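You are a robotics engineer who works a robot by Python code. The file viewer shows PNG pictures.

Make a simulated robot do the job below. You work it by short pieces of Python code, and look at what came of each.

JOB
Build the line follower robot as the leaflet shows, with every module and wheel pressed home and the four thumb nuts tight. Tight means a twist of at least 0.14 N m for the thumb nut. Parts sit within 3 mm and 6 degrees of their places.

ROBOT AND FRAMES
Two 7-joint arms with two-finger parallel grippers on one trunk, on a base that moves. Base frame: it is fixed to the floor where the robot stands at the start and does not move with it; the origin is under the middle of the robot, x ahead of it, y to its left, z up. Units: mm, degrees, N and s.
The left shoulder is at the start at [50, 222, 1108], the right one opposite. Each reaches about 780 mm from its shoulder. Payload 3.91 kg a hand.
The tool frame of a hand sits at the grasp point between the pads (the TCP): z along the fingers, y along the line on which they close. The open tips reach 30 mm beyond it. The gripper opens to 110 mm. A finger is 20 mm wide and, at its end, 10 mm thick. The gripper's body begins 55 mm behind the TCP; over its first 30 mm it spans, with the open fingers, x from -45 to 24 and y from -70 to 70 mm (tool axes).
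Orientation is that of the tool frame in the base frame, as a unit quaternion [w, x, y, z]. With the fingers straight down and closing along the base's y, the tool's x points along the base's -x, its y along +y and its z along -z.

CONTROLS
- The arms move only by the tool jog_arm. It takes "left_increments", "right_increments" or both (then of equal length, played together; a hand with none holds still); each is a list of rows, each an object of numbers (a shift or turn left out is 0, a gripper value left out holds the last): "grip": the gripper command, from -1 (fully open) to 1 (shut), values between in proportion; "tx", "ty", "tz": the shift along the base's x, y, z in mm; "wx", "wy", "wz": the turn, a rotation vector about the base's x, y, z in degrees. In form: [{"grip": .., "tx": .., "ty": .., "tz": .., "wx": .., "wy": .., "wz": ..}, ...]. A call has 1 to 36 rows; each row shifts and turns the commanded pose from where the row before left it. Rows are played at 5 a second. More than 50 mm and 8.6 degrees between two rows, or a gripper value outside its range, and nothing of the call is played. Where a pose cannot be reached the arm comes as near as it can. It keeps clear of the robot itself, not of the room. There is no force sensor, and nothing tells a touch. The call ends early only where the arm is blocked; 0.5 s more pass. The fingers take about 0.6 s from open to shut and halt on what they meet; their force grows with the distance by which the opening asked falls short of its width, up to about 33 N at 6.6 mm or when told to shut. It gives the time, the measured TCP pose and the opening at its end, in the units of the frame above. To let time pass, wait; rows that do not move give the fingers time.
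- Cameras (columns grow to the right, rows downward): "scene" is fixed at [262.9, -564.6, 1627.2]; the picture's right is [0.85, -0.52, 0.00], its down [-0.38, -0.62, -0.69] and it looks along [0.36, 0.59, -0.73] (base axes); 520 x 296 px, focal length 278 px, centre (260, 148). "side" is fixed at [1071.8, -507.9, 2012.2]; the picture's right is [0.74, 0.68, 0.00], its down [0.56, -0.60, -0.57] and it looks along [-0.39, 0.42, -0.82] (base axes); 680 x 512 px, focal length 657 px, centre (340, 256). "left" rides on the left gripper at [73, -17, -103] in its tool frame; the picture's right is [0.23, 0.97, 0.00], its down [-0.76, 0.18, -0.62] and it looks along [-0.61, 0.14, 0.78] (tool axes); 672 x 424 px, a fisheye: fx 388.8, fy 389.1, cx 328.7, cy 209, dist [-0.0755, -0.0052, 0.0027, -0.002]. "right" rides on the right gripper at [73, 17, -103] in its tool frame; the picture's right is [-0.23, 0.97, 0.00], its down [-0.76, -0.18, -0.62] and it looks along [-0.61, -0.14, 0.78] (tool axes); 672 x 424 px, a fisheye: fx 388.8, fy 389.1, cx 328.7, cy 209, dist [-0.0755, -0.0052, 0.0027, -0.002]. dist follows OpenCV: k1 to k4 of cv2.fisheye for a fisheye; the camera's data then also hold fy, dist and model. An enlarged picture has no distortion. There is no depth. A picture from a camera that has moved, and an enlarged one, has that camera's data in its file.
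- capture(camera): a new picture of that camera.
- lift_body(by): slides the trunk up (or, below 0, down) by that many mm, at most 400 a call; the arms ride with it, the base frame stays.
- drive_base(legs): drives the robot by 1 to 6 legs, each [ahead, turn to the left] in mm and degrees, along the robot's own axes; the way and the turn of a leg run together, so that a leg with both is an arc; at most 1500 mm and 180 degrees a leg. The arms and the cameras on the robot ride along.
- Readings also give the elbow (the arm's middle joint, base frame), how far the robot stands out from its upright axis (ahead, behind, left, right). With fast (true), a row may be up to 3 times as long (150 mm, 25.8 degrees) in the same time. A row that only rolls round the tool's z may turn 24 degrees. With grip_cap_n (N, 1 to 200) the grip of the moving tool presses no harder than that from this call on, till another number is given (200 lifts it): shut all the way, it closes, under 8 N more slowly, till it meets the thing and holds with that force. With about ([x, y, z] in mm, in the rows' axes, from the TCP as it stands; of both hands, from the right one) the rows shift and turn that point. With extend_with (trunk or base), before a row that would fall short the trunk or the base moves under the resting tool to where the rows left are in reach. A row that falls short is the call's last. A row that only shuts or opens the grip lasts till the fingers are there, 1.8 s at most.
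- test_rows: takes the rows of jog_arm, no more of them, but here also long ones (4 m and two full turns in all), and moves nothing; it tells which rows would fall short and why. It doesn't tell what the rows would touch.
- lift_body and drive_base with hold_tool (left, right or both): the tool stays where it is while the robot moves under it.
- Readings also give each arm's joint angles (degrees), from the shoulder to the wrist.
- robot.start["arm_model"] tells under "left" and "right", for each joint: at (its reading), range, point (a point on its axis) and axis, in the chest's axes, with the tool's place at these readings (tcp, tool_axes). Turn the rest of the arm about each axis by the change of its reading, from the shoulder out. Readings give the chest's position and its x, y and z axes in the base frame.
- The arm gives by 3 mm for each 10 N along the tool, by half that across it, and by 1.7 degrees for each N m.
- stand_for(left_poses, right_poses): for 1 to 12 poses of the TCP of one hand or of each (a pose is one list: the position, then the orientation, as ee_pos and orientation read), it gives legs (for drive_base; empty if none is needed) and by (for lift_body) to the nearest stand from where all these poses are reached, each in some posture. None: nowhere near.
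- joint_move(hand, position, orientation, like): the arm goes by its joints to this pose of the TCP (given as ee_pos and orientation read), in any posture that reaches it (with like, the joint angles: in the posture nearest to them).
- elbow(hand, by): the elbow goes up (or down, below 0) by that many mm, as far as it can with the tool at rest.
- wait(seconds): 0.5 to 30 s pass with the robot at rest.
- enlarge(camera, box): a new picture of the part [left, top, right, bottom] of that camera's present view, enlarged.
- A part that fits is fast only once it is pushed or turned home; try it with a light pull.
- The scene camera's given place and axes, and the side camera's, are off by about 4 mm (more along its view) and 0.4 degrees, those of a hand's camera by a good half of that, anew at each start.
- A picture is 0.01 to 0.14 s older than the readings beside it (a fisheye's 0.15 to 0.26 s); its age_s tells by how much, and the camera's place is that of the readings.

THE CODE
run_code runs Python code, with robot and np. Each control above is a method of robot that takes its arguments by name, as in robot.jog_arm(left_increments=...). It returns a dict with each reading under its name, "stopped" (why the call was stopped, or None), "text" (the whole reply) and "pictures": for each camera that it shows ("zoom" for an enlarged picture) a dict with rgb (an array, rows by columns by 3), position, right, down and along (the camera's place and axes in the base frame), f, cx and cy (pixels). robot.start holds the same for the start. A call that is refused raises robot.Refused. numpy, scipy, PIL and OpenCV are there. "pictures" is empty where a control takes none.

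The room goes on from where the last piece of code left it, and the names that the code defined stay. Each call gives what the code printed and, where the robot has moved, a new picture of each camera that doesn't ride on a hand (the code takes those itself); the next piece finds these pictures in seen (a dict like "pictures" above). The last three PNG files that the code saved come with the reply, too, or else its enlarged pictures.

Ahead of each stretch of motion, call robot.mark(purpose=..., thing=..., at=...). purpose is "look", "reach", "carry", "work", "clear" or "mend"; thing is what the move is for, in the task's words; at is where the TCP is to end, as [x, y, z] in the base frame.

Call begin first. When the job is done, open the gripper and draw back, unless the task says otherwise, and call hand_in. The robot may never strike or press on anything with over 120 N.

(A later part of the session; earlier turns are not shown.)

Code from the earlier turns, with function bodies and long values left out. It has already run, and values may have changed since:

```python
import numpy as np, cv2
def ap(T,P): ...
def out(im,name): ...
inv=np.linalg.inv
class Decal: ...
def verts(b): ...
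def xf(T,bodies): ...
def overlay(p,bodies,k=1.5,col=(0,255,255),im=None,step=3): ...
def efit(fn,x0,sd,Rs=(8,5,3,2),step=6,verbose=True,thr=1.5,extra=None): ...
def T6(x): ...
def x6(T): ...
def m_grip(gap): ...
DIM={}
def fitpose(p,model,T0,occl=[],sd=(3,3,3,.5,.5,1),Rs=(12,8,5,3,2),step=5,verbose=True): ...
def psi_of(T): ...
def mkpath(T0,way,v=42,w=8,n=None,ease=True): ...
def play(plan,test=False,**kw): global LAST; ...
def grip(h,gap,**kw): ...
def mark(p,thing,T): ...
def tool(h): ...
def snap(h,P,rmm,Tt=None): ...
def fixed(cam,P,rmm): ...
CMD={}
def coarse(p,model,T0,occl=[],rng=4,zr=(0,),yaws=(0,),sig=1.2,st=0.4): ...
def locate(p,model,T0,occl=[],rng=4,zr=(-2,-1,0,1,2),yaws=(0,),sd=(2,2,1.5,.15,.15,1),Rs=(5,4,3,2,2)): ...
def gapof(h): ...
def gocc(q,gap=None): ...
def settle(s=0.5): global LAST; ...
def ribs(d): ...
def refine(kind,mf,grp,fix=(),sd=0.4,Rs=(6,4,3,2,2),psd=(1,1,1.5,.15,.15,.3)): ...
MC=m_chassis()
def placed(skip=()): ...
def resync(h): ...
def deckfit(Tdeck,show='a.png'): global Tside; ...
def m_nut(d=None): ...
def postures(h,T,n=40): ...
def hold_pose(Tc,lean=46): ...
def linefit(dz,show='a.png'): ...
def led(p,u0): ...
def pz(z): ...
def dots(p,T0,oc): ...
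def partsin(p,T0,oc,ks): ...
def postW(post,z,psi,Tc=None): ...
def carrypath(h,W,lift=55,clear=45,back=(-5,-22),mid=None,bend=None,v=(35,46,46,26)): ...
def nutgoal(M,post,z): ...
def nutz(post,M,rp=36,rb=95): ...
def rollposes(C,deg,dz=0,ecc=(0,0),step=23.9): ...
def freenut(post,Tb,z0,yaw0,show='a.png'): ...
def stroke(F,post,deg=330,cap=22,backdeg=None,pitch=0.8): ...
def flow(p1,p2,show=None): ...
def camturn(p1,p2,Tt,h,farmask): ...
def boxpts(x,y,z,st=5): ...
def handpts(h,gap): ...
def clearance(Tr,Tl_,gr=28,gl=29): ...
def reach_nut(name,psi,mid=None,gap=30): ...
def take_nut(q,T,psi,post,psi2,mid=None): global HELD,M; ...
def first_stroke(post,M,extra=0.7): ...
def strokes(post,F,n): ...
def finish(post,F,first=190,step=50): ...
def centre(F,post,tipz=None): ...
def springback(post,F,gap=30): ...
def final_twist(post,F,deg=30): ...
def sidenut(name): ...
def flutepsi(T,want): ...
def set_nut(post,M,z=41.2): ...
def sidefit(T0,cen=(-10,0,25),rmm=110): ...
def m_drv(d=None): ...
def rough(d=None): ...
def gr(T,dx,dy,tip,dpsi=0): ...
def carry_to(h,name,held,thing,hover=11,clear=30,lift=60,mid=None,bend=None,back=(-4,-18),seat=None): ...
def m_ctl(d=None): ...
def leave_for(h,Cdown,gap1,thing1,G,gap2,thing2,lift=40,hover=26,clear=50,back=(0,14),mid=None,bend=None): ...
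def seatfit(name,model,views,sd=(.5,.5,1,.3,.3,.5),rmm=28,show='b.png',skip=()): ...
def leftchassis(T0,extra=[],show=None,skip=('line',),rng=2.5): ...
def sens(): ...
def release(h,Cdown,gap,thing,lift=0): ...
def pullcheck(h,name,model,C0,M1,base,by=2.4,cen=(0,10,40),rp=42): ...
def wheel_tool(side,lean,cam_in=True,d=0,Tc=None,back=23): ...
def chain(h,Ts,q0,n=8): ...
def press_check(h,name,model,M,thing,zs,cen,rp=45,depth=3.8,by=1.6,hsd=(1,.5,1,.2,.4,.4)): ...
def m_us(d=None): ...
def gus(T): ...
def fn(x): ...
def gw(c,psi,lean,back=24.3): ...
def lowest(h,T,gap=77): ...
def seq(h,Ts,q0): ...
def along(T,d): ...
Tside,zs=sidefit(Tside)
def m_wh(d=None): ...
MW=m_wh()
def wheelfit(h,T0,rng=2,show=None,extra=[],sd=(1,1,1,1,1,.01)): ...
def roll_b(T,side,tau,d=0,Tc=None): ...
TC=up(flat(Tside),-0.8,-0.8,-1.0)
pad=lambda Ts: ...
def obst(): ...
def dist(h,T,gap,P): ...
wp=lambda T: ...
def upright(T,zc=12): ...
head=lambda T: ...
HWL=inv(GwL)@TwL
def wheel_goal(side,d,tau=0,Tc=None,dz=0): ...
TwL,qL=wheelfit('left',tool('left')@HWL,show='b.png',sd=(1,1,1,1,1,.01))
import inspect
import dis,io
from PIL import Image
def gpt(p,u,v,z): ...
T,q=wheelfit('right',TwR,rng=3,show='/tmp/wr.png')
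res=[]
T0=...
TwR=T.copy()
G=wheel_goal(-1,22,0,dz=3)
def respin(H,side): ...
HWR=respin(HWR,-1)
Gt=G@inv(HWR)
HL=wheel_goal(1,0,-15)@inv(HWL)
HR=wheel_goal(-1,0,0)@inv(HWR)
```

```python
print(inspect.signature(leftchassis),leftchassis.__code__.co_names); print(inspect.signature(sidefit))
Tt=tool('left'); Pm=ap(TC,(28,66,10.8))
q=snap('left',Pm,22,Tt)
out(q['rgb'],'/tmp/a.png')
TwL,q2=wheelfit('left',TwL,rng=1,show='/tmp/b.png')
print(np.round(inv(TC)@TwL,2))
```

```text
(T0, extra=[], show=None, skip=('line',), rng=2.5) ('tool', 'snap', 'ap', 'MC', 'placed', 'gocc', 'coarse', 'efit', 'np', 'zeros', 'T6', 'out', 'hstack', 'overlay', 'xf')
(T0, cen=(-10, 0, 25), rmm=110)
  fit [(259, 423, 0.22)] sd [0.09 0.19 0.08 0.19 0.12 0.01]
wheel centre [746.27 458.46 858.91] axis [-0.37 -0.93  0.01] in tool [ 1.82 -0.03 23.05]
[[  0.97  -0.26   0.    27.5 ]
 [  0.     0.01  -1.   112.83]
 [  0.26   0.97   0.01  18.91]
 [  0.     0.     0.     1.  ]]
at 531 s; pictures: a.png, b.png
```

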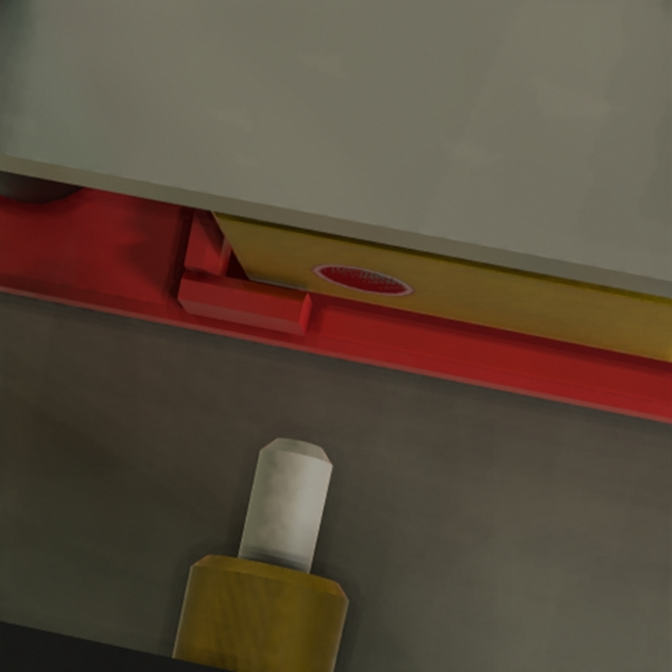

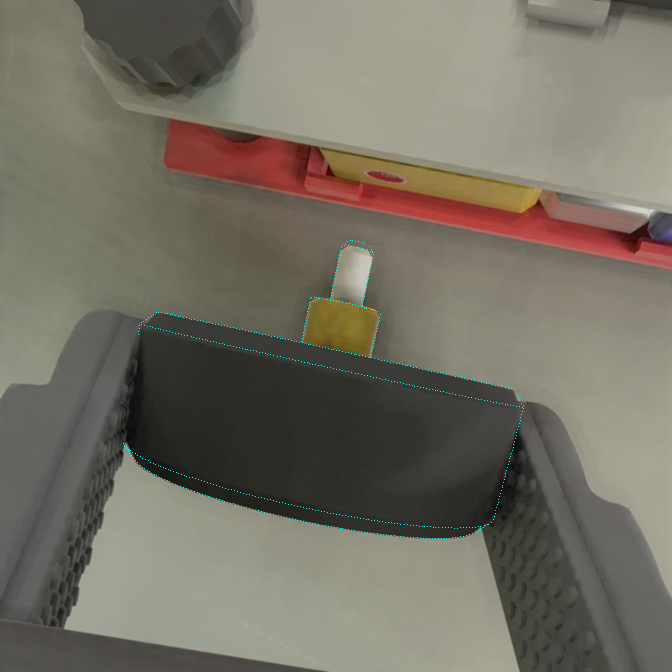

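```python
def brief(f,depth=0):
    c=f if hasattr(f,'co_code') else f.__code__
    s=[]
    for i in dis.get_instructions(c):
        if i.opname in('RESUME','PUSH_NULL','POP_TOP','COPY_FREE_VARS','MAKE_CELL','NOT_TAKEN'): continue
        a=i.argrepr if not hasattr(i.argval,'co_code') else '<%s>'%i.argval.co_name
        a=a.replace(' + NULL','').replace('NULL|self + ','').replace('NULL + ','').replace('|self','')
        n=i.opname
        if n.startswith('LOAD') and not n=='LOAD_ATTR': s.append(a)
        elif n=='LOAD_ATTR': s.append('.'+a)
        elif n.startswith('STORE'): s.append('=>'+a+';')
        elif n.startswith('CALL'): s.append('C%s'%i.arg)
        elif n=='BUILD_TUPLE': s.append('T%d'%i.arg)
        elif n=='BUILD_LIST': s.append('L%d'%i.arg)
        elif n=='BINARY_OP': s.append(a)
        else: s.append(n.lower()[:10])
    print(c.co_name,':',' '.join(s))
    for k in c.co_consts:
        if hasattr(k,'co_code'): brief(k)
brief(leftchassis); brief(sidefit); brief(fitpose); brief(wheelfit)
```

```text
leftchassis : tool 'left' C1 =>Tt; snap 'left' ap T0 L0 (-85, 0, 10) list_exten C2 70 Tt C4 =>z1; snap 'left' ap T0 L0 (-118, 0, 0) list_exten C2 32 Tt C4 =>z2; MC placed skip C1 + =>B0; gocc z1 C1 extra + =>oc; coarse z1 B0 T0 oc rng (-2, -1, 0, 1, 2) C6 =>T; efit B0 T oc z1 z2 T5 <<lambda>> make_funct set_functi np .zeros 6 C1 (2, 2, 2, 0.4, 0.4, 0.6) (6, 4, 3, 2, 2) 4 ('Rs', 'step') C5 =>x; T T6 x C1 @ =>T; show to_bool pop_jump_i out np .hstack z1 z2 T2 get_iter p swap L0 swap get_iter for_iter =>p; overlay p xf T B0 C2 oc + 1.5 ('k',) C3 list_appen jump_backw end_for swap =>p; C1 show C2 T Tt z1 z2 T4 return_val swap swap =>p; reraise
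<lambda> : z1 z2 T2 get_iter p swap L0 swap get_iter for_iter =>p, p; xf T T6 x C1 @ B0 C2 oc + T2 list_appen jump_backw end_for swap =>p; return_val swap swap =>p; reraise
sidefit : xf tool 'left' C1 m_grip gapof 'left' C1 C1 C2 xf tool 'right' C1 m_grip gapof 'right' C1 C1 C2 + =>og; fixed 'side' ap T0, cen C2 rmm C3 =>z; coarse z BASE T0, og 3 (0,) np .arange -1.5 1.6 0.5 C3 ('yaws',) C7 =>T; fitpose z BASE T, og (1, 1, 0.2, 0.3, 0.3, 0.5) (4, 3, 2, 2) ('sd', 'Rs') C6 =>T; print 'side' x6 T C1 C2 T, z T2 return_val
fitpose : efit T0 model occl p T4 <<lambda>> make_funct set_functi np .zeros 6 C1 sd, Rs step, verbose ('Rs', 'step', 'verbose') C6 =>x; T0 T6 x C1 @ return_val
<lambda> : p xf T0 T6 x C1 @ model C2 occl + T2 L1 return_val
wheelfit : tool h C1 =>Tt; snap h ap T0 L0 (0, 0, 20) list_exten C2 50 Tt C4 =>qq; gocc qq C1 extra + =>oc; locate qq MW T0, oc rng np .arange rng unary_nega rng 0.1 + 1 C3 sd ('rng', 'zr', 'sd') C7 =>T; print 'wheel centre' ap T L0 (0, 0, 12) list_exten C2 'axis' np .round T None 3 build_slic 2 T2 binary_sub 3 C2 'in tool' ap inv Tt C1 T @ L0 (0, 0, 12) list_exten C2 C6 show to_bool pop_jump_i out overlay qq xf T MW C2 oc + C2 show C2 T, qq T2 return_val
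at 531 s; pictures: none, as the robot has not moved
```

```python
brief(seatfit); brief(efit); brief(fixed); brief(snap); brief(m_wh)
```

```text
seatfit : MC placed name 'line' L2 list skip C1 + C1 + =>B0; len views C1 =>n; PL_ name binary_sub 0 binary_sub =>R_; B0 R_ model views T4 <fn> make_funct set_functi =>fn; efit fn np .zeros 6 6 n * + C1 list sd C1 L0 (1, 1, 0.5, 0.2, 0.2, 0.3) list_exten n * + (6, 4, 3, 2, 2) 3 False ('Rs', 'step', 'verbose') C6 =>x, fn; x C1 =>V; R_ T6 x None 6 binary_sli C1 @ =>R_; print name 'in seat' name SEATS contains_o pop_jump_i x6 inv SEATS name binary_sub C1 R_ @ C1 jump_forwa x6 R_ C1 'sd' np .round efit .sd None 3 binary_sli 2 C2 C5 show to_bool pop_jump_i out np .hstack zip V views C2 get_iter p B _ T_ swap L0 swap get_iter for_iter unpack_seq unpack_seq =>p, B; unpack_seq =>_, T_; =>_; overlay crop p ap T_ R_ @ L0 (0, 0, 6) list_exten C2 rmm 560 C4 B 1.6 ('k',) C3 list_appen jump_backw end_for swap =>T_; =>_; =>B; =>p; C1 show C2 R_ return_val swap swap =>T_; =>_; =>B; =>p; reraise
fn : B0 xf R_ T6 x None 6 binary_sli C1 @ model C2 + =>B; enumerate views C1 get_iter i p T_ oc swap L0 swap get_iter for_iter unpack_seq =>i; unpack_seq =>p, T_; =>oc, p; xf T_ T6 x 6 6 i * + 12 6 i * + binary_sli C1 @ B C2 oc + T2 list_appen jump_backw end_for swap =>oc; =>T_; =>p; =>i; return_val swap swap =>oc; =>T_; =>p; =>i; reraise
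efit : np .array x0 float C2 =>x0, x0; .copy C0 =>x; np .array sd float C2 np .ones len x0 C1 C1 * =>sd; Rs get_iter extended_a for_iter =>R; L0 =>obs; fn x C1 get_iter extended_a for_iter unpack_seq =>p, B; samples p, B step C3 unpack_seq =>I, J; =>t, A; len I C1 0 compare_op pop_jump_i obs .append None C1 jump_backw A, I binary_sub 1 t None None build_slic None T2 binary_sub - * A, J binary_sub t None None build_slic None T2 binary_sub * + =>P; proj p P C2 =>u; A, J binary_sub A, I binary_sub - =>e; e np .linalg .norm e 1 ('axis',) C2 None None build_slic None T2 binary_sub /= =>e; proj p P e 0.1 * + C2 u - =>d; d np .linalg .norm d 1 ('axis',) C2 None None build_slic None T2 binary_sub 1e-12 + /= =>d; np .stack d None None build_slic 1 T2 binary_sub unary_nega d None None build_slic 0 T2 binary_sub L2 1 C2 =>n; search p u n R, p .get 'rs' 1 C2 * thr ('thr',) C5 unpack_seq =>s; =>w; w 0 compare_op =>k; obs .append I k binary_sub J k binary_sub t k binary_sub n k binary_sub u n s None None build_slic None T2 binary_sub * + k binary_sub np .sqrt w k binary_sub C1 p .get 'w' 1 C2 * p .get 'rs' 1 C2 / len I C1 T7 C1 extended_a jump_backw end_for (False,) fn obs T2 <res> make_funct set_functi set_functi =>res; max 0.5 R 5 / C2 =>c; range 4 C1 get_iter extended_a for_iter =>it; res x C1 =>r; it (0, 2) contains_o pop_jump_i np .stack range len x C1 C1 get_iter i swap L0 swap get_iter for_iter =>i; res x np .eye len x C1 C1 i binary_sub 0.001 * + C1 r - 0.001 / list_appen jump_backw end_for swap =>i; 1 C2 jump_forwa Jm =>Jm; 1 1 r c / 2 ** + / 4.0 / =>w; Jm .T Jm w None None build_slic None T2 binary_sub * @ np .diag 1 sd 2 ** / C1 + =>Hh; Jm .T w r * @ x, x0 - sd 2 ** / + =>gr; x np .linalg .solve Hh gr C2 - =>x; extended_a jump_backw end_for extended_a jump_backw end_for np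 .sqrt np .diag np .linalg .inv Hh C1 C1 C1 efit =>sd; verbose to_bool pop_jump_i print '  fit' zip res x True C2 obs get_iter o swap L0 swap get_iter for_iter =>o; o pop_jump_i jump_backw o list_appen jump_backw end_for swap =>o; C2 get_iter e o swap L0 swap get_iter for_iter unpack_seq =>e; =>o; len e C1 to_bool pop_jump_i jump_backw len e C1 o -1 binary_sub round float np .median abs e C1 C1 C1 2 C2 T3 list_appen jump_backw end_for swap =>o; =>e; 'sd' np .round efit .sd 2 C2 C4 x return_val swap swap =>i; reraise swap swap =>o; reraise swap swap =>o; =>e; reraise
res : L0 =>r; zip fn x C1 obs C2 get_iter for_iter unpack_seq unpack_seq =>p, B; =>o; o pop_jump_i jump_backw o unpack_seq =>I, J; =>t, n; =>q, w; =>_; np .vstack B get_iter b swap L0 swap get_iter for_iter =>b; verts b C1 list_appen jump_backw end_for swap =>b; C1 =>A; proj p, A I binary_sub 1 t None None build_slic None T2 binary_sub - * A, J binary_sub t None None build_slic None T2 binary_sub * + C2 q - n * .sum 1 C1 =>e, r; .append raw to_bool pop_jump_i e jump_forwa e, w * C1 jump_backw end_for raw to_bool pop_jump_i r return_val np .concatenate r C1 return_val swap swap =>b; reraise
fixed : corr robot .start 'pictures' binary_sub cam binary_sub CORR cam binary_sub C2 =>b; np .asarray P C1 b 'position' binary_sub - b 'along' binary_sub @ =>d, rmm; b 'f' binary_sub * d / =>hh; corr look cam, P hh, b C4 CORR cam binary_sub C2 return_val
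snap : Tt pop_jump_i tool h C1 jump_forwa Tt =>Tt; withT ref h C1 Tt XC h binary_sub @ C2 =>b; np .linalg .norm np .asarray P C1 b 'position' binary_sub - C1 =>d; look h, P max 20 min 205 389 np .arctan rmm, d / C1 * C2 C2 b C4 =>z; place incam z ref h C1 C2 Tt XC h binary_sub @ C2 =>q, Tt; q 'Tt' =>; h, q 'h' =>; q return_val
m_wh : build_map DIM 'wh' binary_sub dict_updat d copy to_bool pop_jump_i build_map dict_updat =>d, d; 'r' binary_sub d 'h' binary_sub d 'c' binary_sub =>c, h; =>r; cyl L0 (0, 0, 0) list_exten r, c - 0 T2 r, c T2 r, h c - T2 r, c - h T2 L4 48 ('n',) C3 Decal cyl L0 (0, 0, 0) list_exten d 'rr' binary_sub h 0.05 + T2 L1 48 ('n',) C3 L0 (0, 0, 1) list_exten C2 Decal cyl L0 (0, 0, 0) list_exten d 'ri' binary_sub h 0.05 + T2 L1 48 ('n',) C3 L0 (0, 0, 1) list_exten C2 cyl L0 (0, 0, 0) list_exten d 'hr' binary_sub h 2 - T2 d 'hr' binary_sub d 'hh' binary_sub d 'hc' binary_sub - T2 d 'hr' binary_sub d 'hc' binary_sub - d 'hh' binary_sub T2 L3 24 ('n',) C3 cyl L0 (0, 0, 0) list_exten d 'pr' binary_sub d 'hh' binary_sub 0.1 - T2 d 'pr' binary_sub d 'ph' binary_sub d 'pc' binary_sub - T2 d 'pr' binary_sub d 'pc' binary_sub - d 'ph' binary_sub T2 L3 20 ('n',) C3 L5 return_val
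at 531 s; pictures: none, as the robot has not moved
```

```python
print(DIM['wh'])
def holes(r=3.05):
    H=[]
    for s in (1,-1):
        th=np.linspace(0,2*np.pi,24,endpoint=False)*(-s)
        V=np.stack([28+r*np.cos(th),np.full(24,s*59.56),10.8+r*np.sin(th)],1)
        H.append(Decal(V,[0,s,0]))
    return H
B_ALL=MC+placed(['line'])
def grips():
    return xf(tool('left'),m_grip(gapof('left')))+xf(tool('right'),m_grip(gapof('right')))
def axlefit(h,Rw,Th,Ts,show=None,sd=(1,1,1,.6,.6,.01),useside=True,other=[],pics=None):
    """Rw: wheel in chassis frame; Th, Ts: chassis pose for the hand's and the side camera"""
    s=1 if h=='left' else -1
    if pics is None:
        Tt=tool(h); W=Th@Rw
        z1=snap(h,ap(W,(0,0,30)),58,Tt); z2=snap(h,ap(Th,(28,s*62,12)),22,Tt); z3=snap(h,ap(Th,(-5,s*45,30)),85,Tt)
        zs=fixed('side',ap(Ts,(15,s*45,20)),80)
        pics=(z1,z2,z3,zs)
    z1,z2,z3,zs=pics; oc=gocc(z1); og=grips()
    def fn(x):
        B=B_ALL+xf(Rw@T6(x[:6]),MW)+other
        V=[(p,xf(Th@T6(x[6:12]),B)+oc) for p in (z1,z2,z3)]
        if useside: V.append((zs,xf(Ts@T6(x[12:18]),B)+og))
        return V
    x=efit(fn,np.zeros(18),list(sd)+[1.5,1.5,1.5,.4,.4,.5]+[1,1,.3,.2,.2,.4],Rs=(7,5,3,2,2),step=4)
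    R=Rw@T6(x[:6]); tip=ap(R,(0,0,41.23)); hub=ap(R,(0,0,31.25))
    print('tip: da %.2f  off face %.2f  dz %.2f | hub: da %.2f off face %.2f dz %.2f | axis yaw %.2f pitch %.2f'%(tip[0]-28,s*tip[1]-59.5,tip[2]-10.8,hub[0]-28,s*hub[1]-59.5,hub[2]-10.8,np.degrees(R[0,2]),np.degrees(R[2,2])))
    if show:
        V=fn(x); out(np.vstack([np.hstack([np.array(Image.fromarray(overlay(p,B,k=1.5)).resize((760,760))) for p,B in VV]) for VV in (V[:2],V[2:4] if useside else V[1:3])]),show)
    return R,Th@T6(x[6:12]),Ts@T6(x[12:18]),pics
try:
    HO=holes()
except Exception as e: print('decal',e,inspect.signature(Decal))
Rl=inv(TC)@TwL
Ts0,_=sidefit(Tside)
Rl,ThL,Ts0,picsL=axlefit('left',Rl,TC,Ts0,show='/tmp/a.png')
print(x6(ThL),x6(Ts0))
```

```text
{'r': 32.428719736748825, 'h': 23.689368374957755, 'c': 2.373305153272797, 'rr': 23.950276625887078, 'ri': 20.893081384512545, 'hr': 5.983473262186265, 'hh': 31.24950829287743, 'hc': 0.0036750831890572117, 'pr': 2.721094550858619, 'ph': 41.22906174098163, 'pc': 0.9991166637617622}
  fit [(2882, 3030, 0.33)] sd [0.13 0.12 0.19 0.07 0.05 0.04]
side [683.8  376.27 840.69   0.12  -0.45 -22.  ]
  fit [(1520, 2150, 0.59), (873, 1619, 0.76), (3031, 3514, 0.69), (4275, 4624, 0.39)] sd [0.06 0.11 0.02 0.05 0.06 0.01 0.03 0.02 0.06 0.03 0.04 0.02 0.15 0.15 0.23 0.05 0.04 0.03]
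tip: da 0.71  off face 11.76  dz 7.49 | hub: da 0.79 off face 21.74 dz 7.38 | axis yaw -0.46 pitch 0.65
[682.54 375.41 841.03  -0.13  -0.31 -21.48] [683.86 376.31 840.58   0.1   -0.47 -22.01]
at 531 s; pictures: a.png
```

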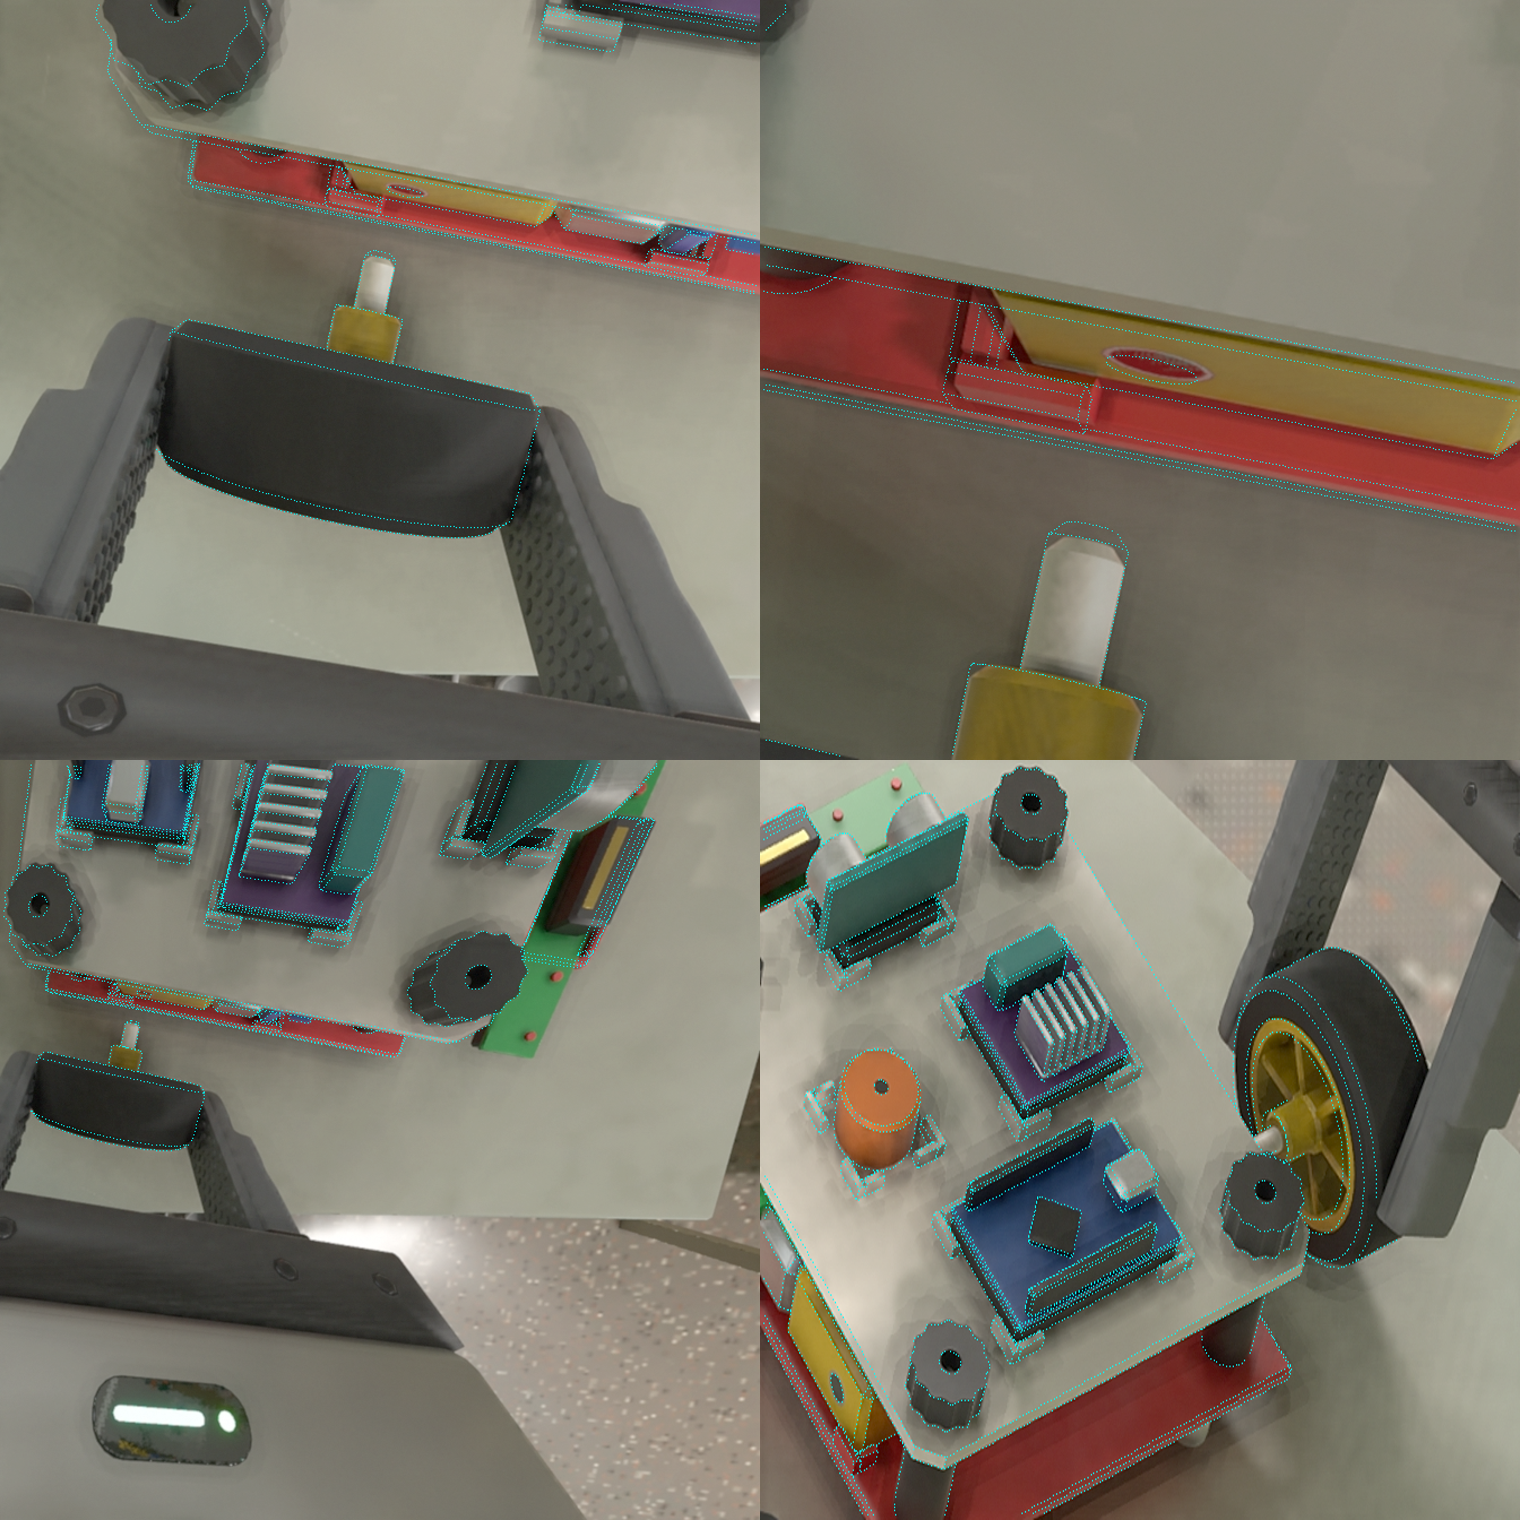

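```python
idx=[i for i,b in enumerate(B_ALL) if np.ptp(verts(b)[:,1])>100 and verts(b)[:,2].min()>30]
print([(i,np.round(verts(B_ALL[i]).min(0),1),np.round(verts(B_ALL[i]).max(0),1),type(B_ALL[i])) for i in idx])
print(np.round(verts(B_ALL[idx[0]]),1))
z1,z2,z3,zs=picsL; oc=gocc(z1); og=grips()
D0=verts(B_ALL[idx[0]]).copy()
def deckb(wp_,wm_,a1=0,a0=0):
    D=D0.copy(); D[:,1]+=np.where(D0[:,1]>0,wp_,-wm_); D[:,0]+=np.where(D0[:,0]>0,a1,a0); return D
def fn(x):
    B=list(B_ALL); B[idx[0]]=deckb(*x[18:22])
    B=B+xf(Rl@T6(x[:6]),m_wh({'ph':41.23+x[22],'hc':0.7+x[23],'hh':31.25+x[24]}))
    return [(p,xf(ThL@T6(x[6:12]),B)+oc) for p in (z1,z2,z3)]+[(zs,xf(Ts0@T6(x[12:18]),B)+og)]
x=efit(fn,np.array([0.]*18+[-.8,0,0,0,-.7,0,0]),[1,1,1,.6,.6,.01]+[1.5,1.5,1.5,.4,.4,.5]+[1,1,.3,.2,.2,.4]+[1,1,1,1,1,.5,.5],Rs=(9,6,4,3,2,2),step=4)
print(np.round(x,2)); R=Rl@T6(x[:6]); print(ap(R,(0,0,41.23+x[22])),x6(ThL@T6(x[6:12])))
V=fn(x); out(np.vstack([np.hstack([np.array(Image.fromarray(overlay(p,B,k=1.5)).resize((760,760))) for p,B in VV]) for VV in (V[:2],V[2:4])]),'/tmp/a.png')
```

```text
[(57, array([-73. , -63.4,  34.5]), array([71.2, 62.8, 38.6]), <class 'numpy.ndarray'>)]
[[ 71.2  56.7  38.6]
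 [ 71.2  56.7  34.5]
 [ 65.2  62.8  38.6]
 [ 65.2  62.8  34.5]
 [ 71.2 -57.3  38.6]
 [ 71.2 -57.3  34.5]
 [ 65.2 -63.4  38.6]
 [ 65.2 -63.4  34.5]
 [-73.   56.7  38.6]
 [-73.   56.7  34.5]
 [-67.   62.8  38.6]
 [-67.   62.8  34.5]
 [-73.  -57.3  38.6]
 [-73.  -57.3  34.5]
 [-67.  -63.4  38.6]
 [-67.  -63.4  34.5]]
  fit [(1695, 1902, 0.3), (1490, 1642, 0.22), (3054, 3423, 0.53), (4379, 4622, 0.38)] sd [0.06 0.11 0.08 0.16 0.08 0.01 0.03 0.01 0.05 0.03 0.03 0.02 0.15 0.15 0.23 0.05 0.04 0.03 0.02 0.09 0.06 0.09 0.08 0.04 0.07]
[-0.09  0.12 -1.32  0.6   0.38 -0.   -0.95 -0.55 -1.14  0.33  0.45 -0.55 -0.02  0.05 -0.06  0.03 -0.   -0.03 -0.07 -0.07  0.    0.13 -0.44  0.3
  0.57]
[28.97 73.02 18.01] [681.46 375.24 839.88   0.28   0.07 -22.03]
at 531 s; pictures: a.png
```

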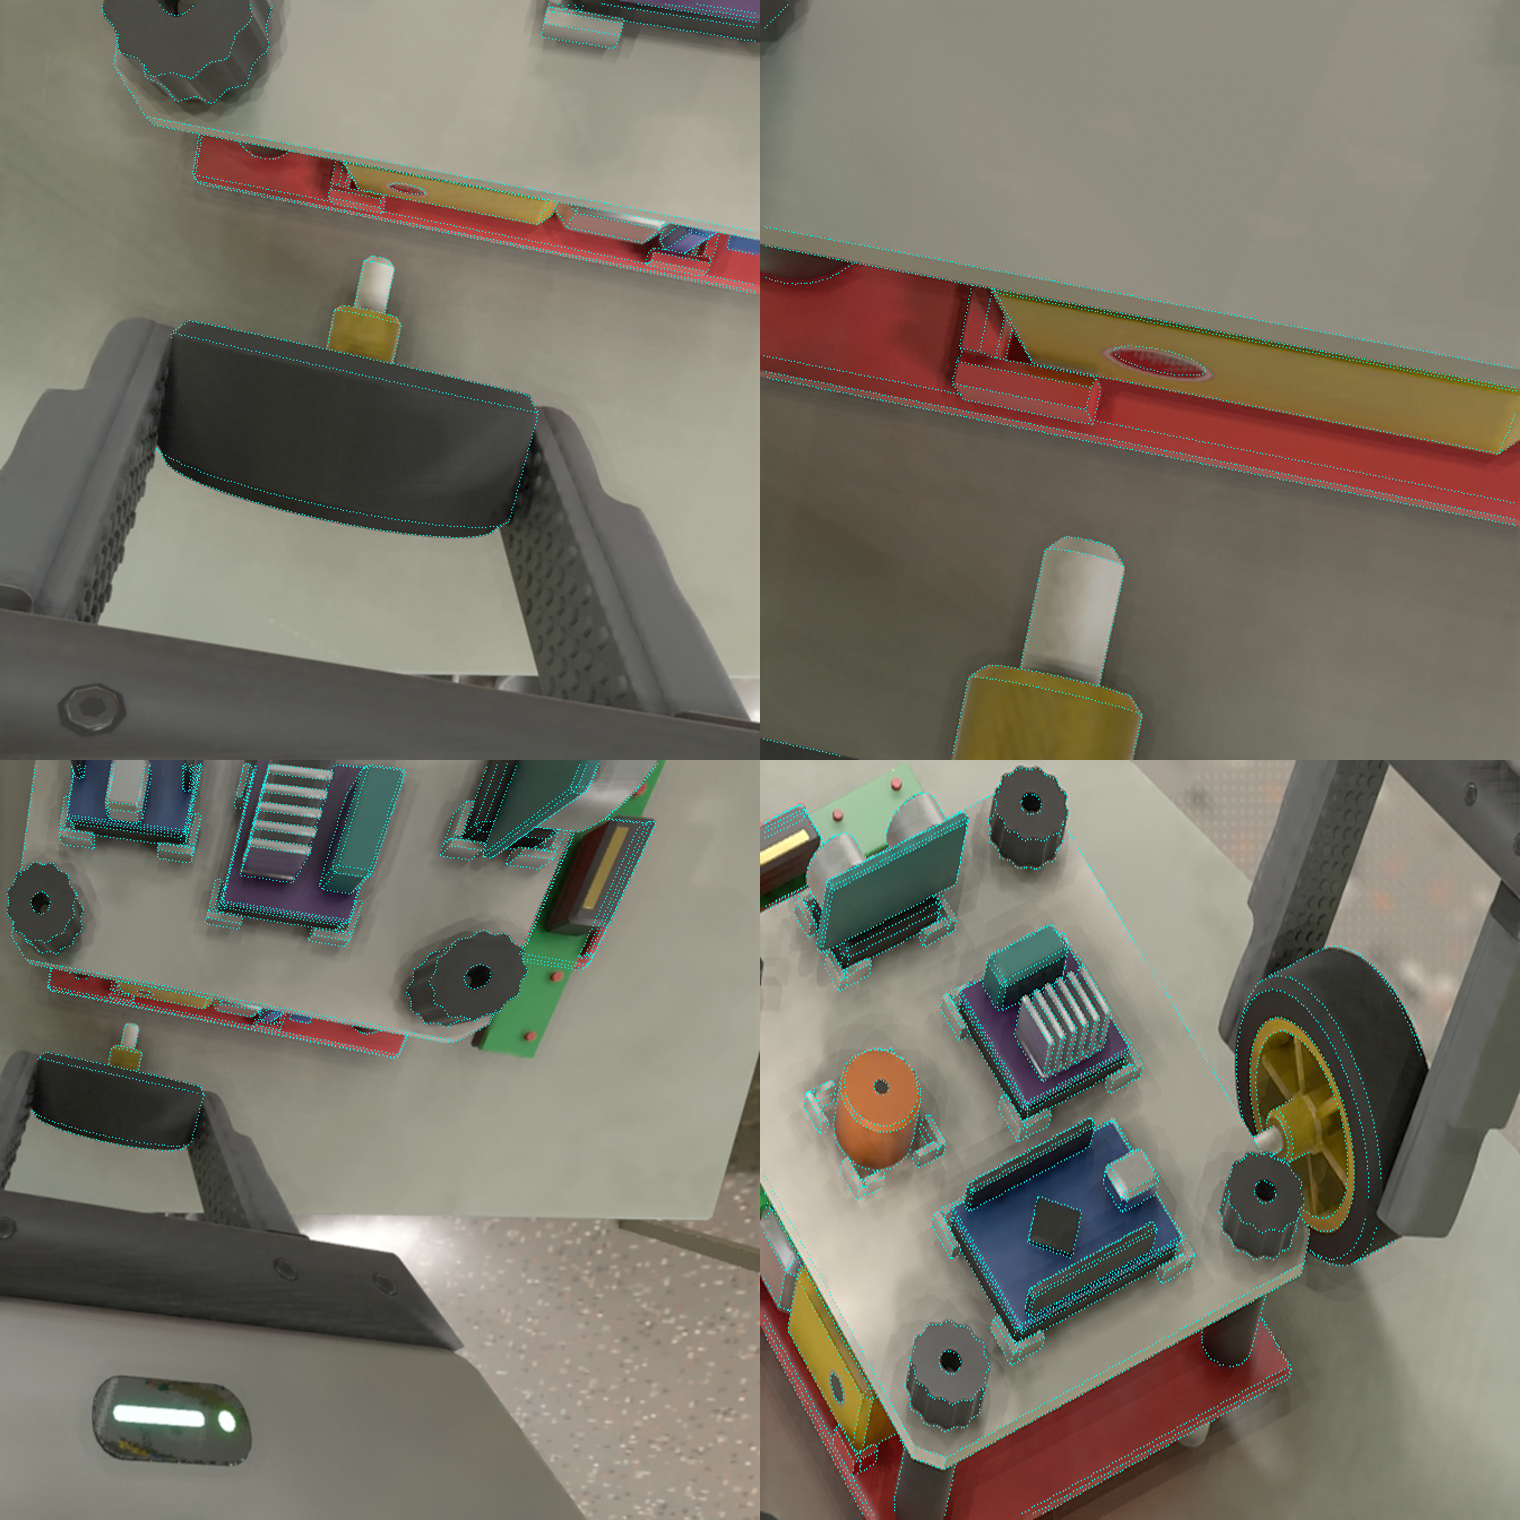

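```python
DIM['wh'].update(ph=40.79,hh=31.82,hc=1.0); MW=m_wh({}); PH=40.79; HH=31.82
Rl=Rl@T6(x[:6]); ThL=ThL@T6(x[6:12]); Ts0=Ts0@T6(x[12:18])
HWL=inv(z1['Tt'])@ThL@Rl
from scipy.spatial.transform import Rotation as Ro
def aligned(R,s,tipoff,da=0,dz=0):
    """wheel pose in the chassis frame with the axis square and the tip tipoff off the face"""
    z=R[:3,2]; t=np.array([0,-s,0.]); ax=np.cross(z,t); Q=Ro.from_rotvec(ax).as_matrix()
    G=np.eye(4); G[:3,:3]=Q@R[:3,:3]; G[:3,3]=np.array([28+da,s*(59.5+tipoff),10.8+dz])-G[:3,2]*PH
    return G
def wcmd(h,Th,R,G):
    """command that takes the wheel from R to G (chassis frame), relative to the present command"""
    Tt=tool(h); Tn=Th@G@inv(R)@inv(Th)@Tt; C=CMD[h].copy()
    C[:3,3]+=Tn[:3,3]-Tt[:3,3]; C[:3,:3]=Tn[:3,:3]@Tt[:3,:3].T@C[:3,:3]; return C
CL=wcmd('left',ThL,Rl,aligned(Rl,1,5,dz=0.3)); print(np.round(CL[:3,3]-CMD['left'][:3,3],2),np.degrees(Ro.from_matrix(CL[:3,:3]@CMD['left'][:3,:3].T).as_rotvec()))
C0=CMD['right'].copy(); U=C0.copy(); U[2,3]+=14
G1=wheel_goal(-1,48,0,dz=14)@inv(HWR); G2=wheel_goal(-1,24,0,dz=5)@inv(HWR)
Pr=mkpath(C0,[U,G1,G2],v=35); print(len(Pr))
O=obst(); print([dist('right',P,65,O) for P in Pr]); print([np.round(ap(inv(TC)@P@HWR,(0,0,PH)),0).tolist() for P in Pr])
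Pl=[CMD['left']]*(len(Pr)-4)+mkpath(CMD['left'],[CL],n=4)
play({'right':(Pr,{}),'left':(Pl,{})},test=True)
```

```text
[-4.08 -7.56 -6.84] [ 0.15 -0.06 -0.06]
12
[89, 89, 89, 87, 84, 80, 75, 69, 62, 54, 40, 27]
[[72.0, -183.0, 26.0], [72.0, -179.0, 26.0], [70.0, -173.0, 26.0], [65.0, -166.0, 26.0], [58.0, -159.0, 26.0], [51.0, -150.0, 26.0], [44.0, -140.0, 26.0], [37.0, -129.0, 25.0], [32.0, -117.0, 25.0], [28.0, -103.0, 25.0], [27.0, -87.0, 21.0], [28.0, -74.0, 16.0]]
12 rows: every row is in reach
at 531 s; pictures: scene, side
```

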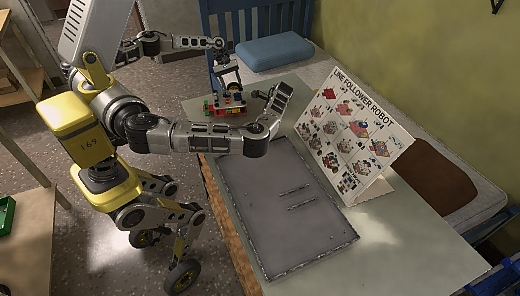

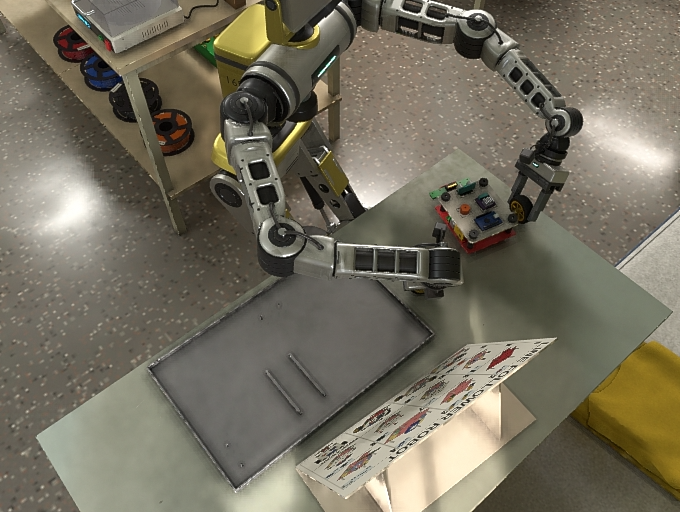

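```python
mark('carry','wheel',G2)
play({'right':(Pr,{}),'left':(Pl,{})}); settle()
Rl,ThL,Ts0,picsL=axlefit('left',inv(ThL)@tool('left')@HWL,ThL,Ts0,show='/tmp/a.png')
Rr=inv(TC)@tool('right')@HWR
z3=snap('right',ap(TC,(-5,-45,30)),85); ThR=coarse(z3,B_ALL,TC,gocc(z3),4,(-2,-1,0,1,2)); ThR=fitpose(z3,B_ALL,ThR,gocc(z3),sd=(2,2,2,.4,.4,.6),Rs=(8,5,3,2,2)); print(x6(ThR))
Rr,ThR,Ts0,picsR=axlefit('right',inv(ThR)@tool('right')@HWR,ThR,Ts0,show='/tmp/b.png')
```

```text
t=533.9 right cmd [666.22 258.51 877.82] psi -111.7 off [-0.8  2.  -0.1] [-0.1 -0.4  0.8] gap 63.3 J [  84   49  -93  109 -100   59    6]
 t=533.9 left cmd [742.54 465.03 870.19] psi 67.9 off [0.7 0.6 1.9] [-0.2 -0.1  0.3] gap 63.3 J [  88   13 -103   44  -53   68 -107]
  fit [(1779, 2028, 0.34), (1495, 1619, 0.23), (3666, 3976, 0.6), (4117, 4484, 0.39)] sd [0.05 0.1  0.02 0.05 0.07 0.01 0.03 0.01 0.04 0.01 0.04 0.02 0.15 0.15 0.23 0.05 0.04 0.03]
tip: da -0.27  off face 5.88  dz 0.77 | hub: da -0.31 off face 15.86 dz 0.75 | axis yaw 0.20 pitch 0.16
  fit [(1647, 1812, 0.48)] sd [0.08 0.07 0.1  0.1  0.08 0.05]
[681.81 376.4  840.37   0.01   0.03 -21.98]
  fit [(1629, 1851, 0.34), (1347, 1459, 0.22), (2244, 2476, 0.52), (3552, 3956, 0.37)] sd [0.07 0.22 0.03 0.11 0.1  0.01 0.03 0.01 0.05 0.02 0.04 0.02 0.16 0.15 0.24 0.06 0.05 0.04]
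tip: da -0.21  off face 12.75  dz 5.45 | hub: da -0.06 off face 22.72 dz 5.50 | axis yaw -0.91 pitch -0.31
at 534 s; pictures: scene, side, a.png, b.png
```

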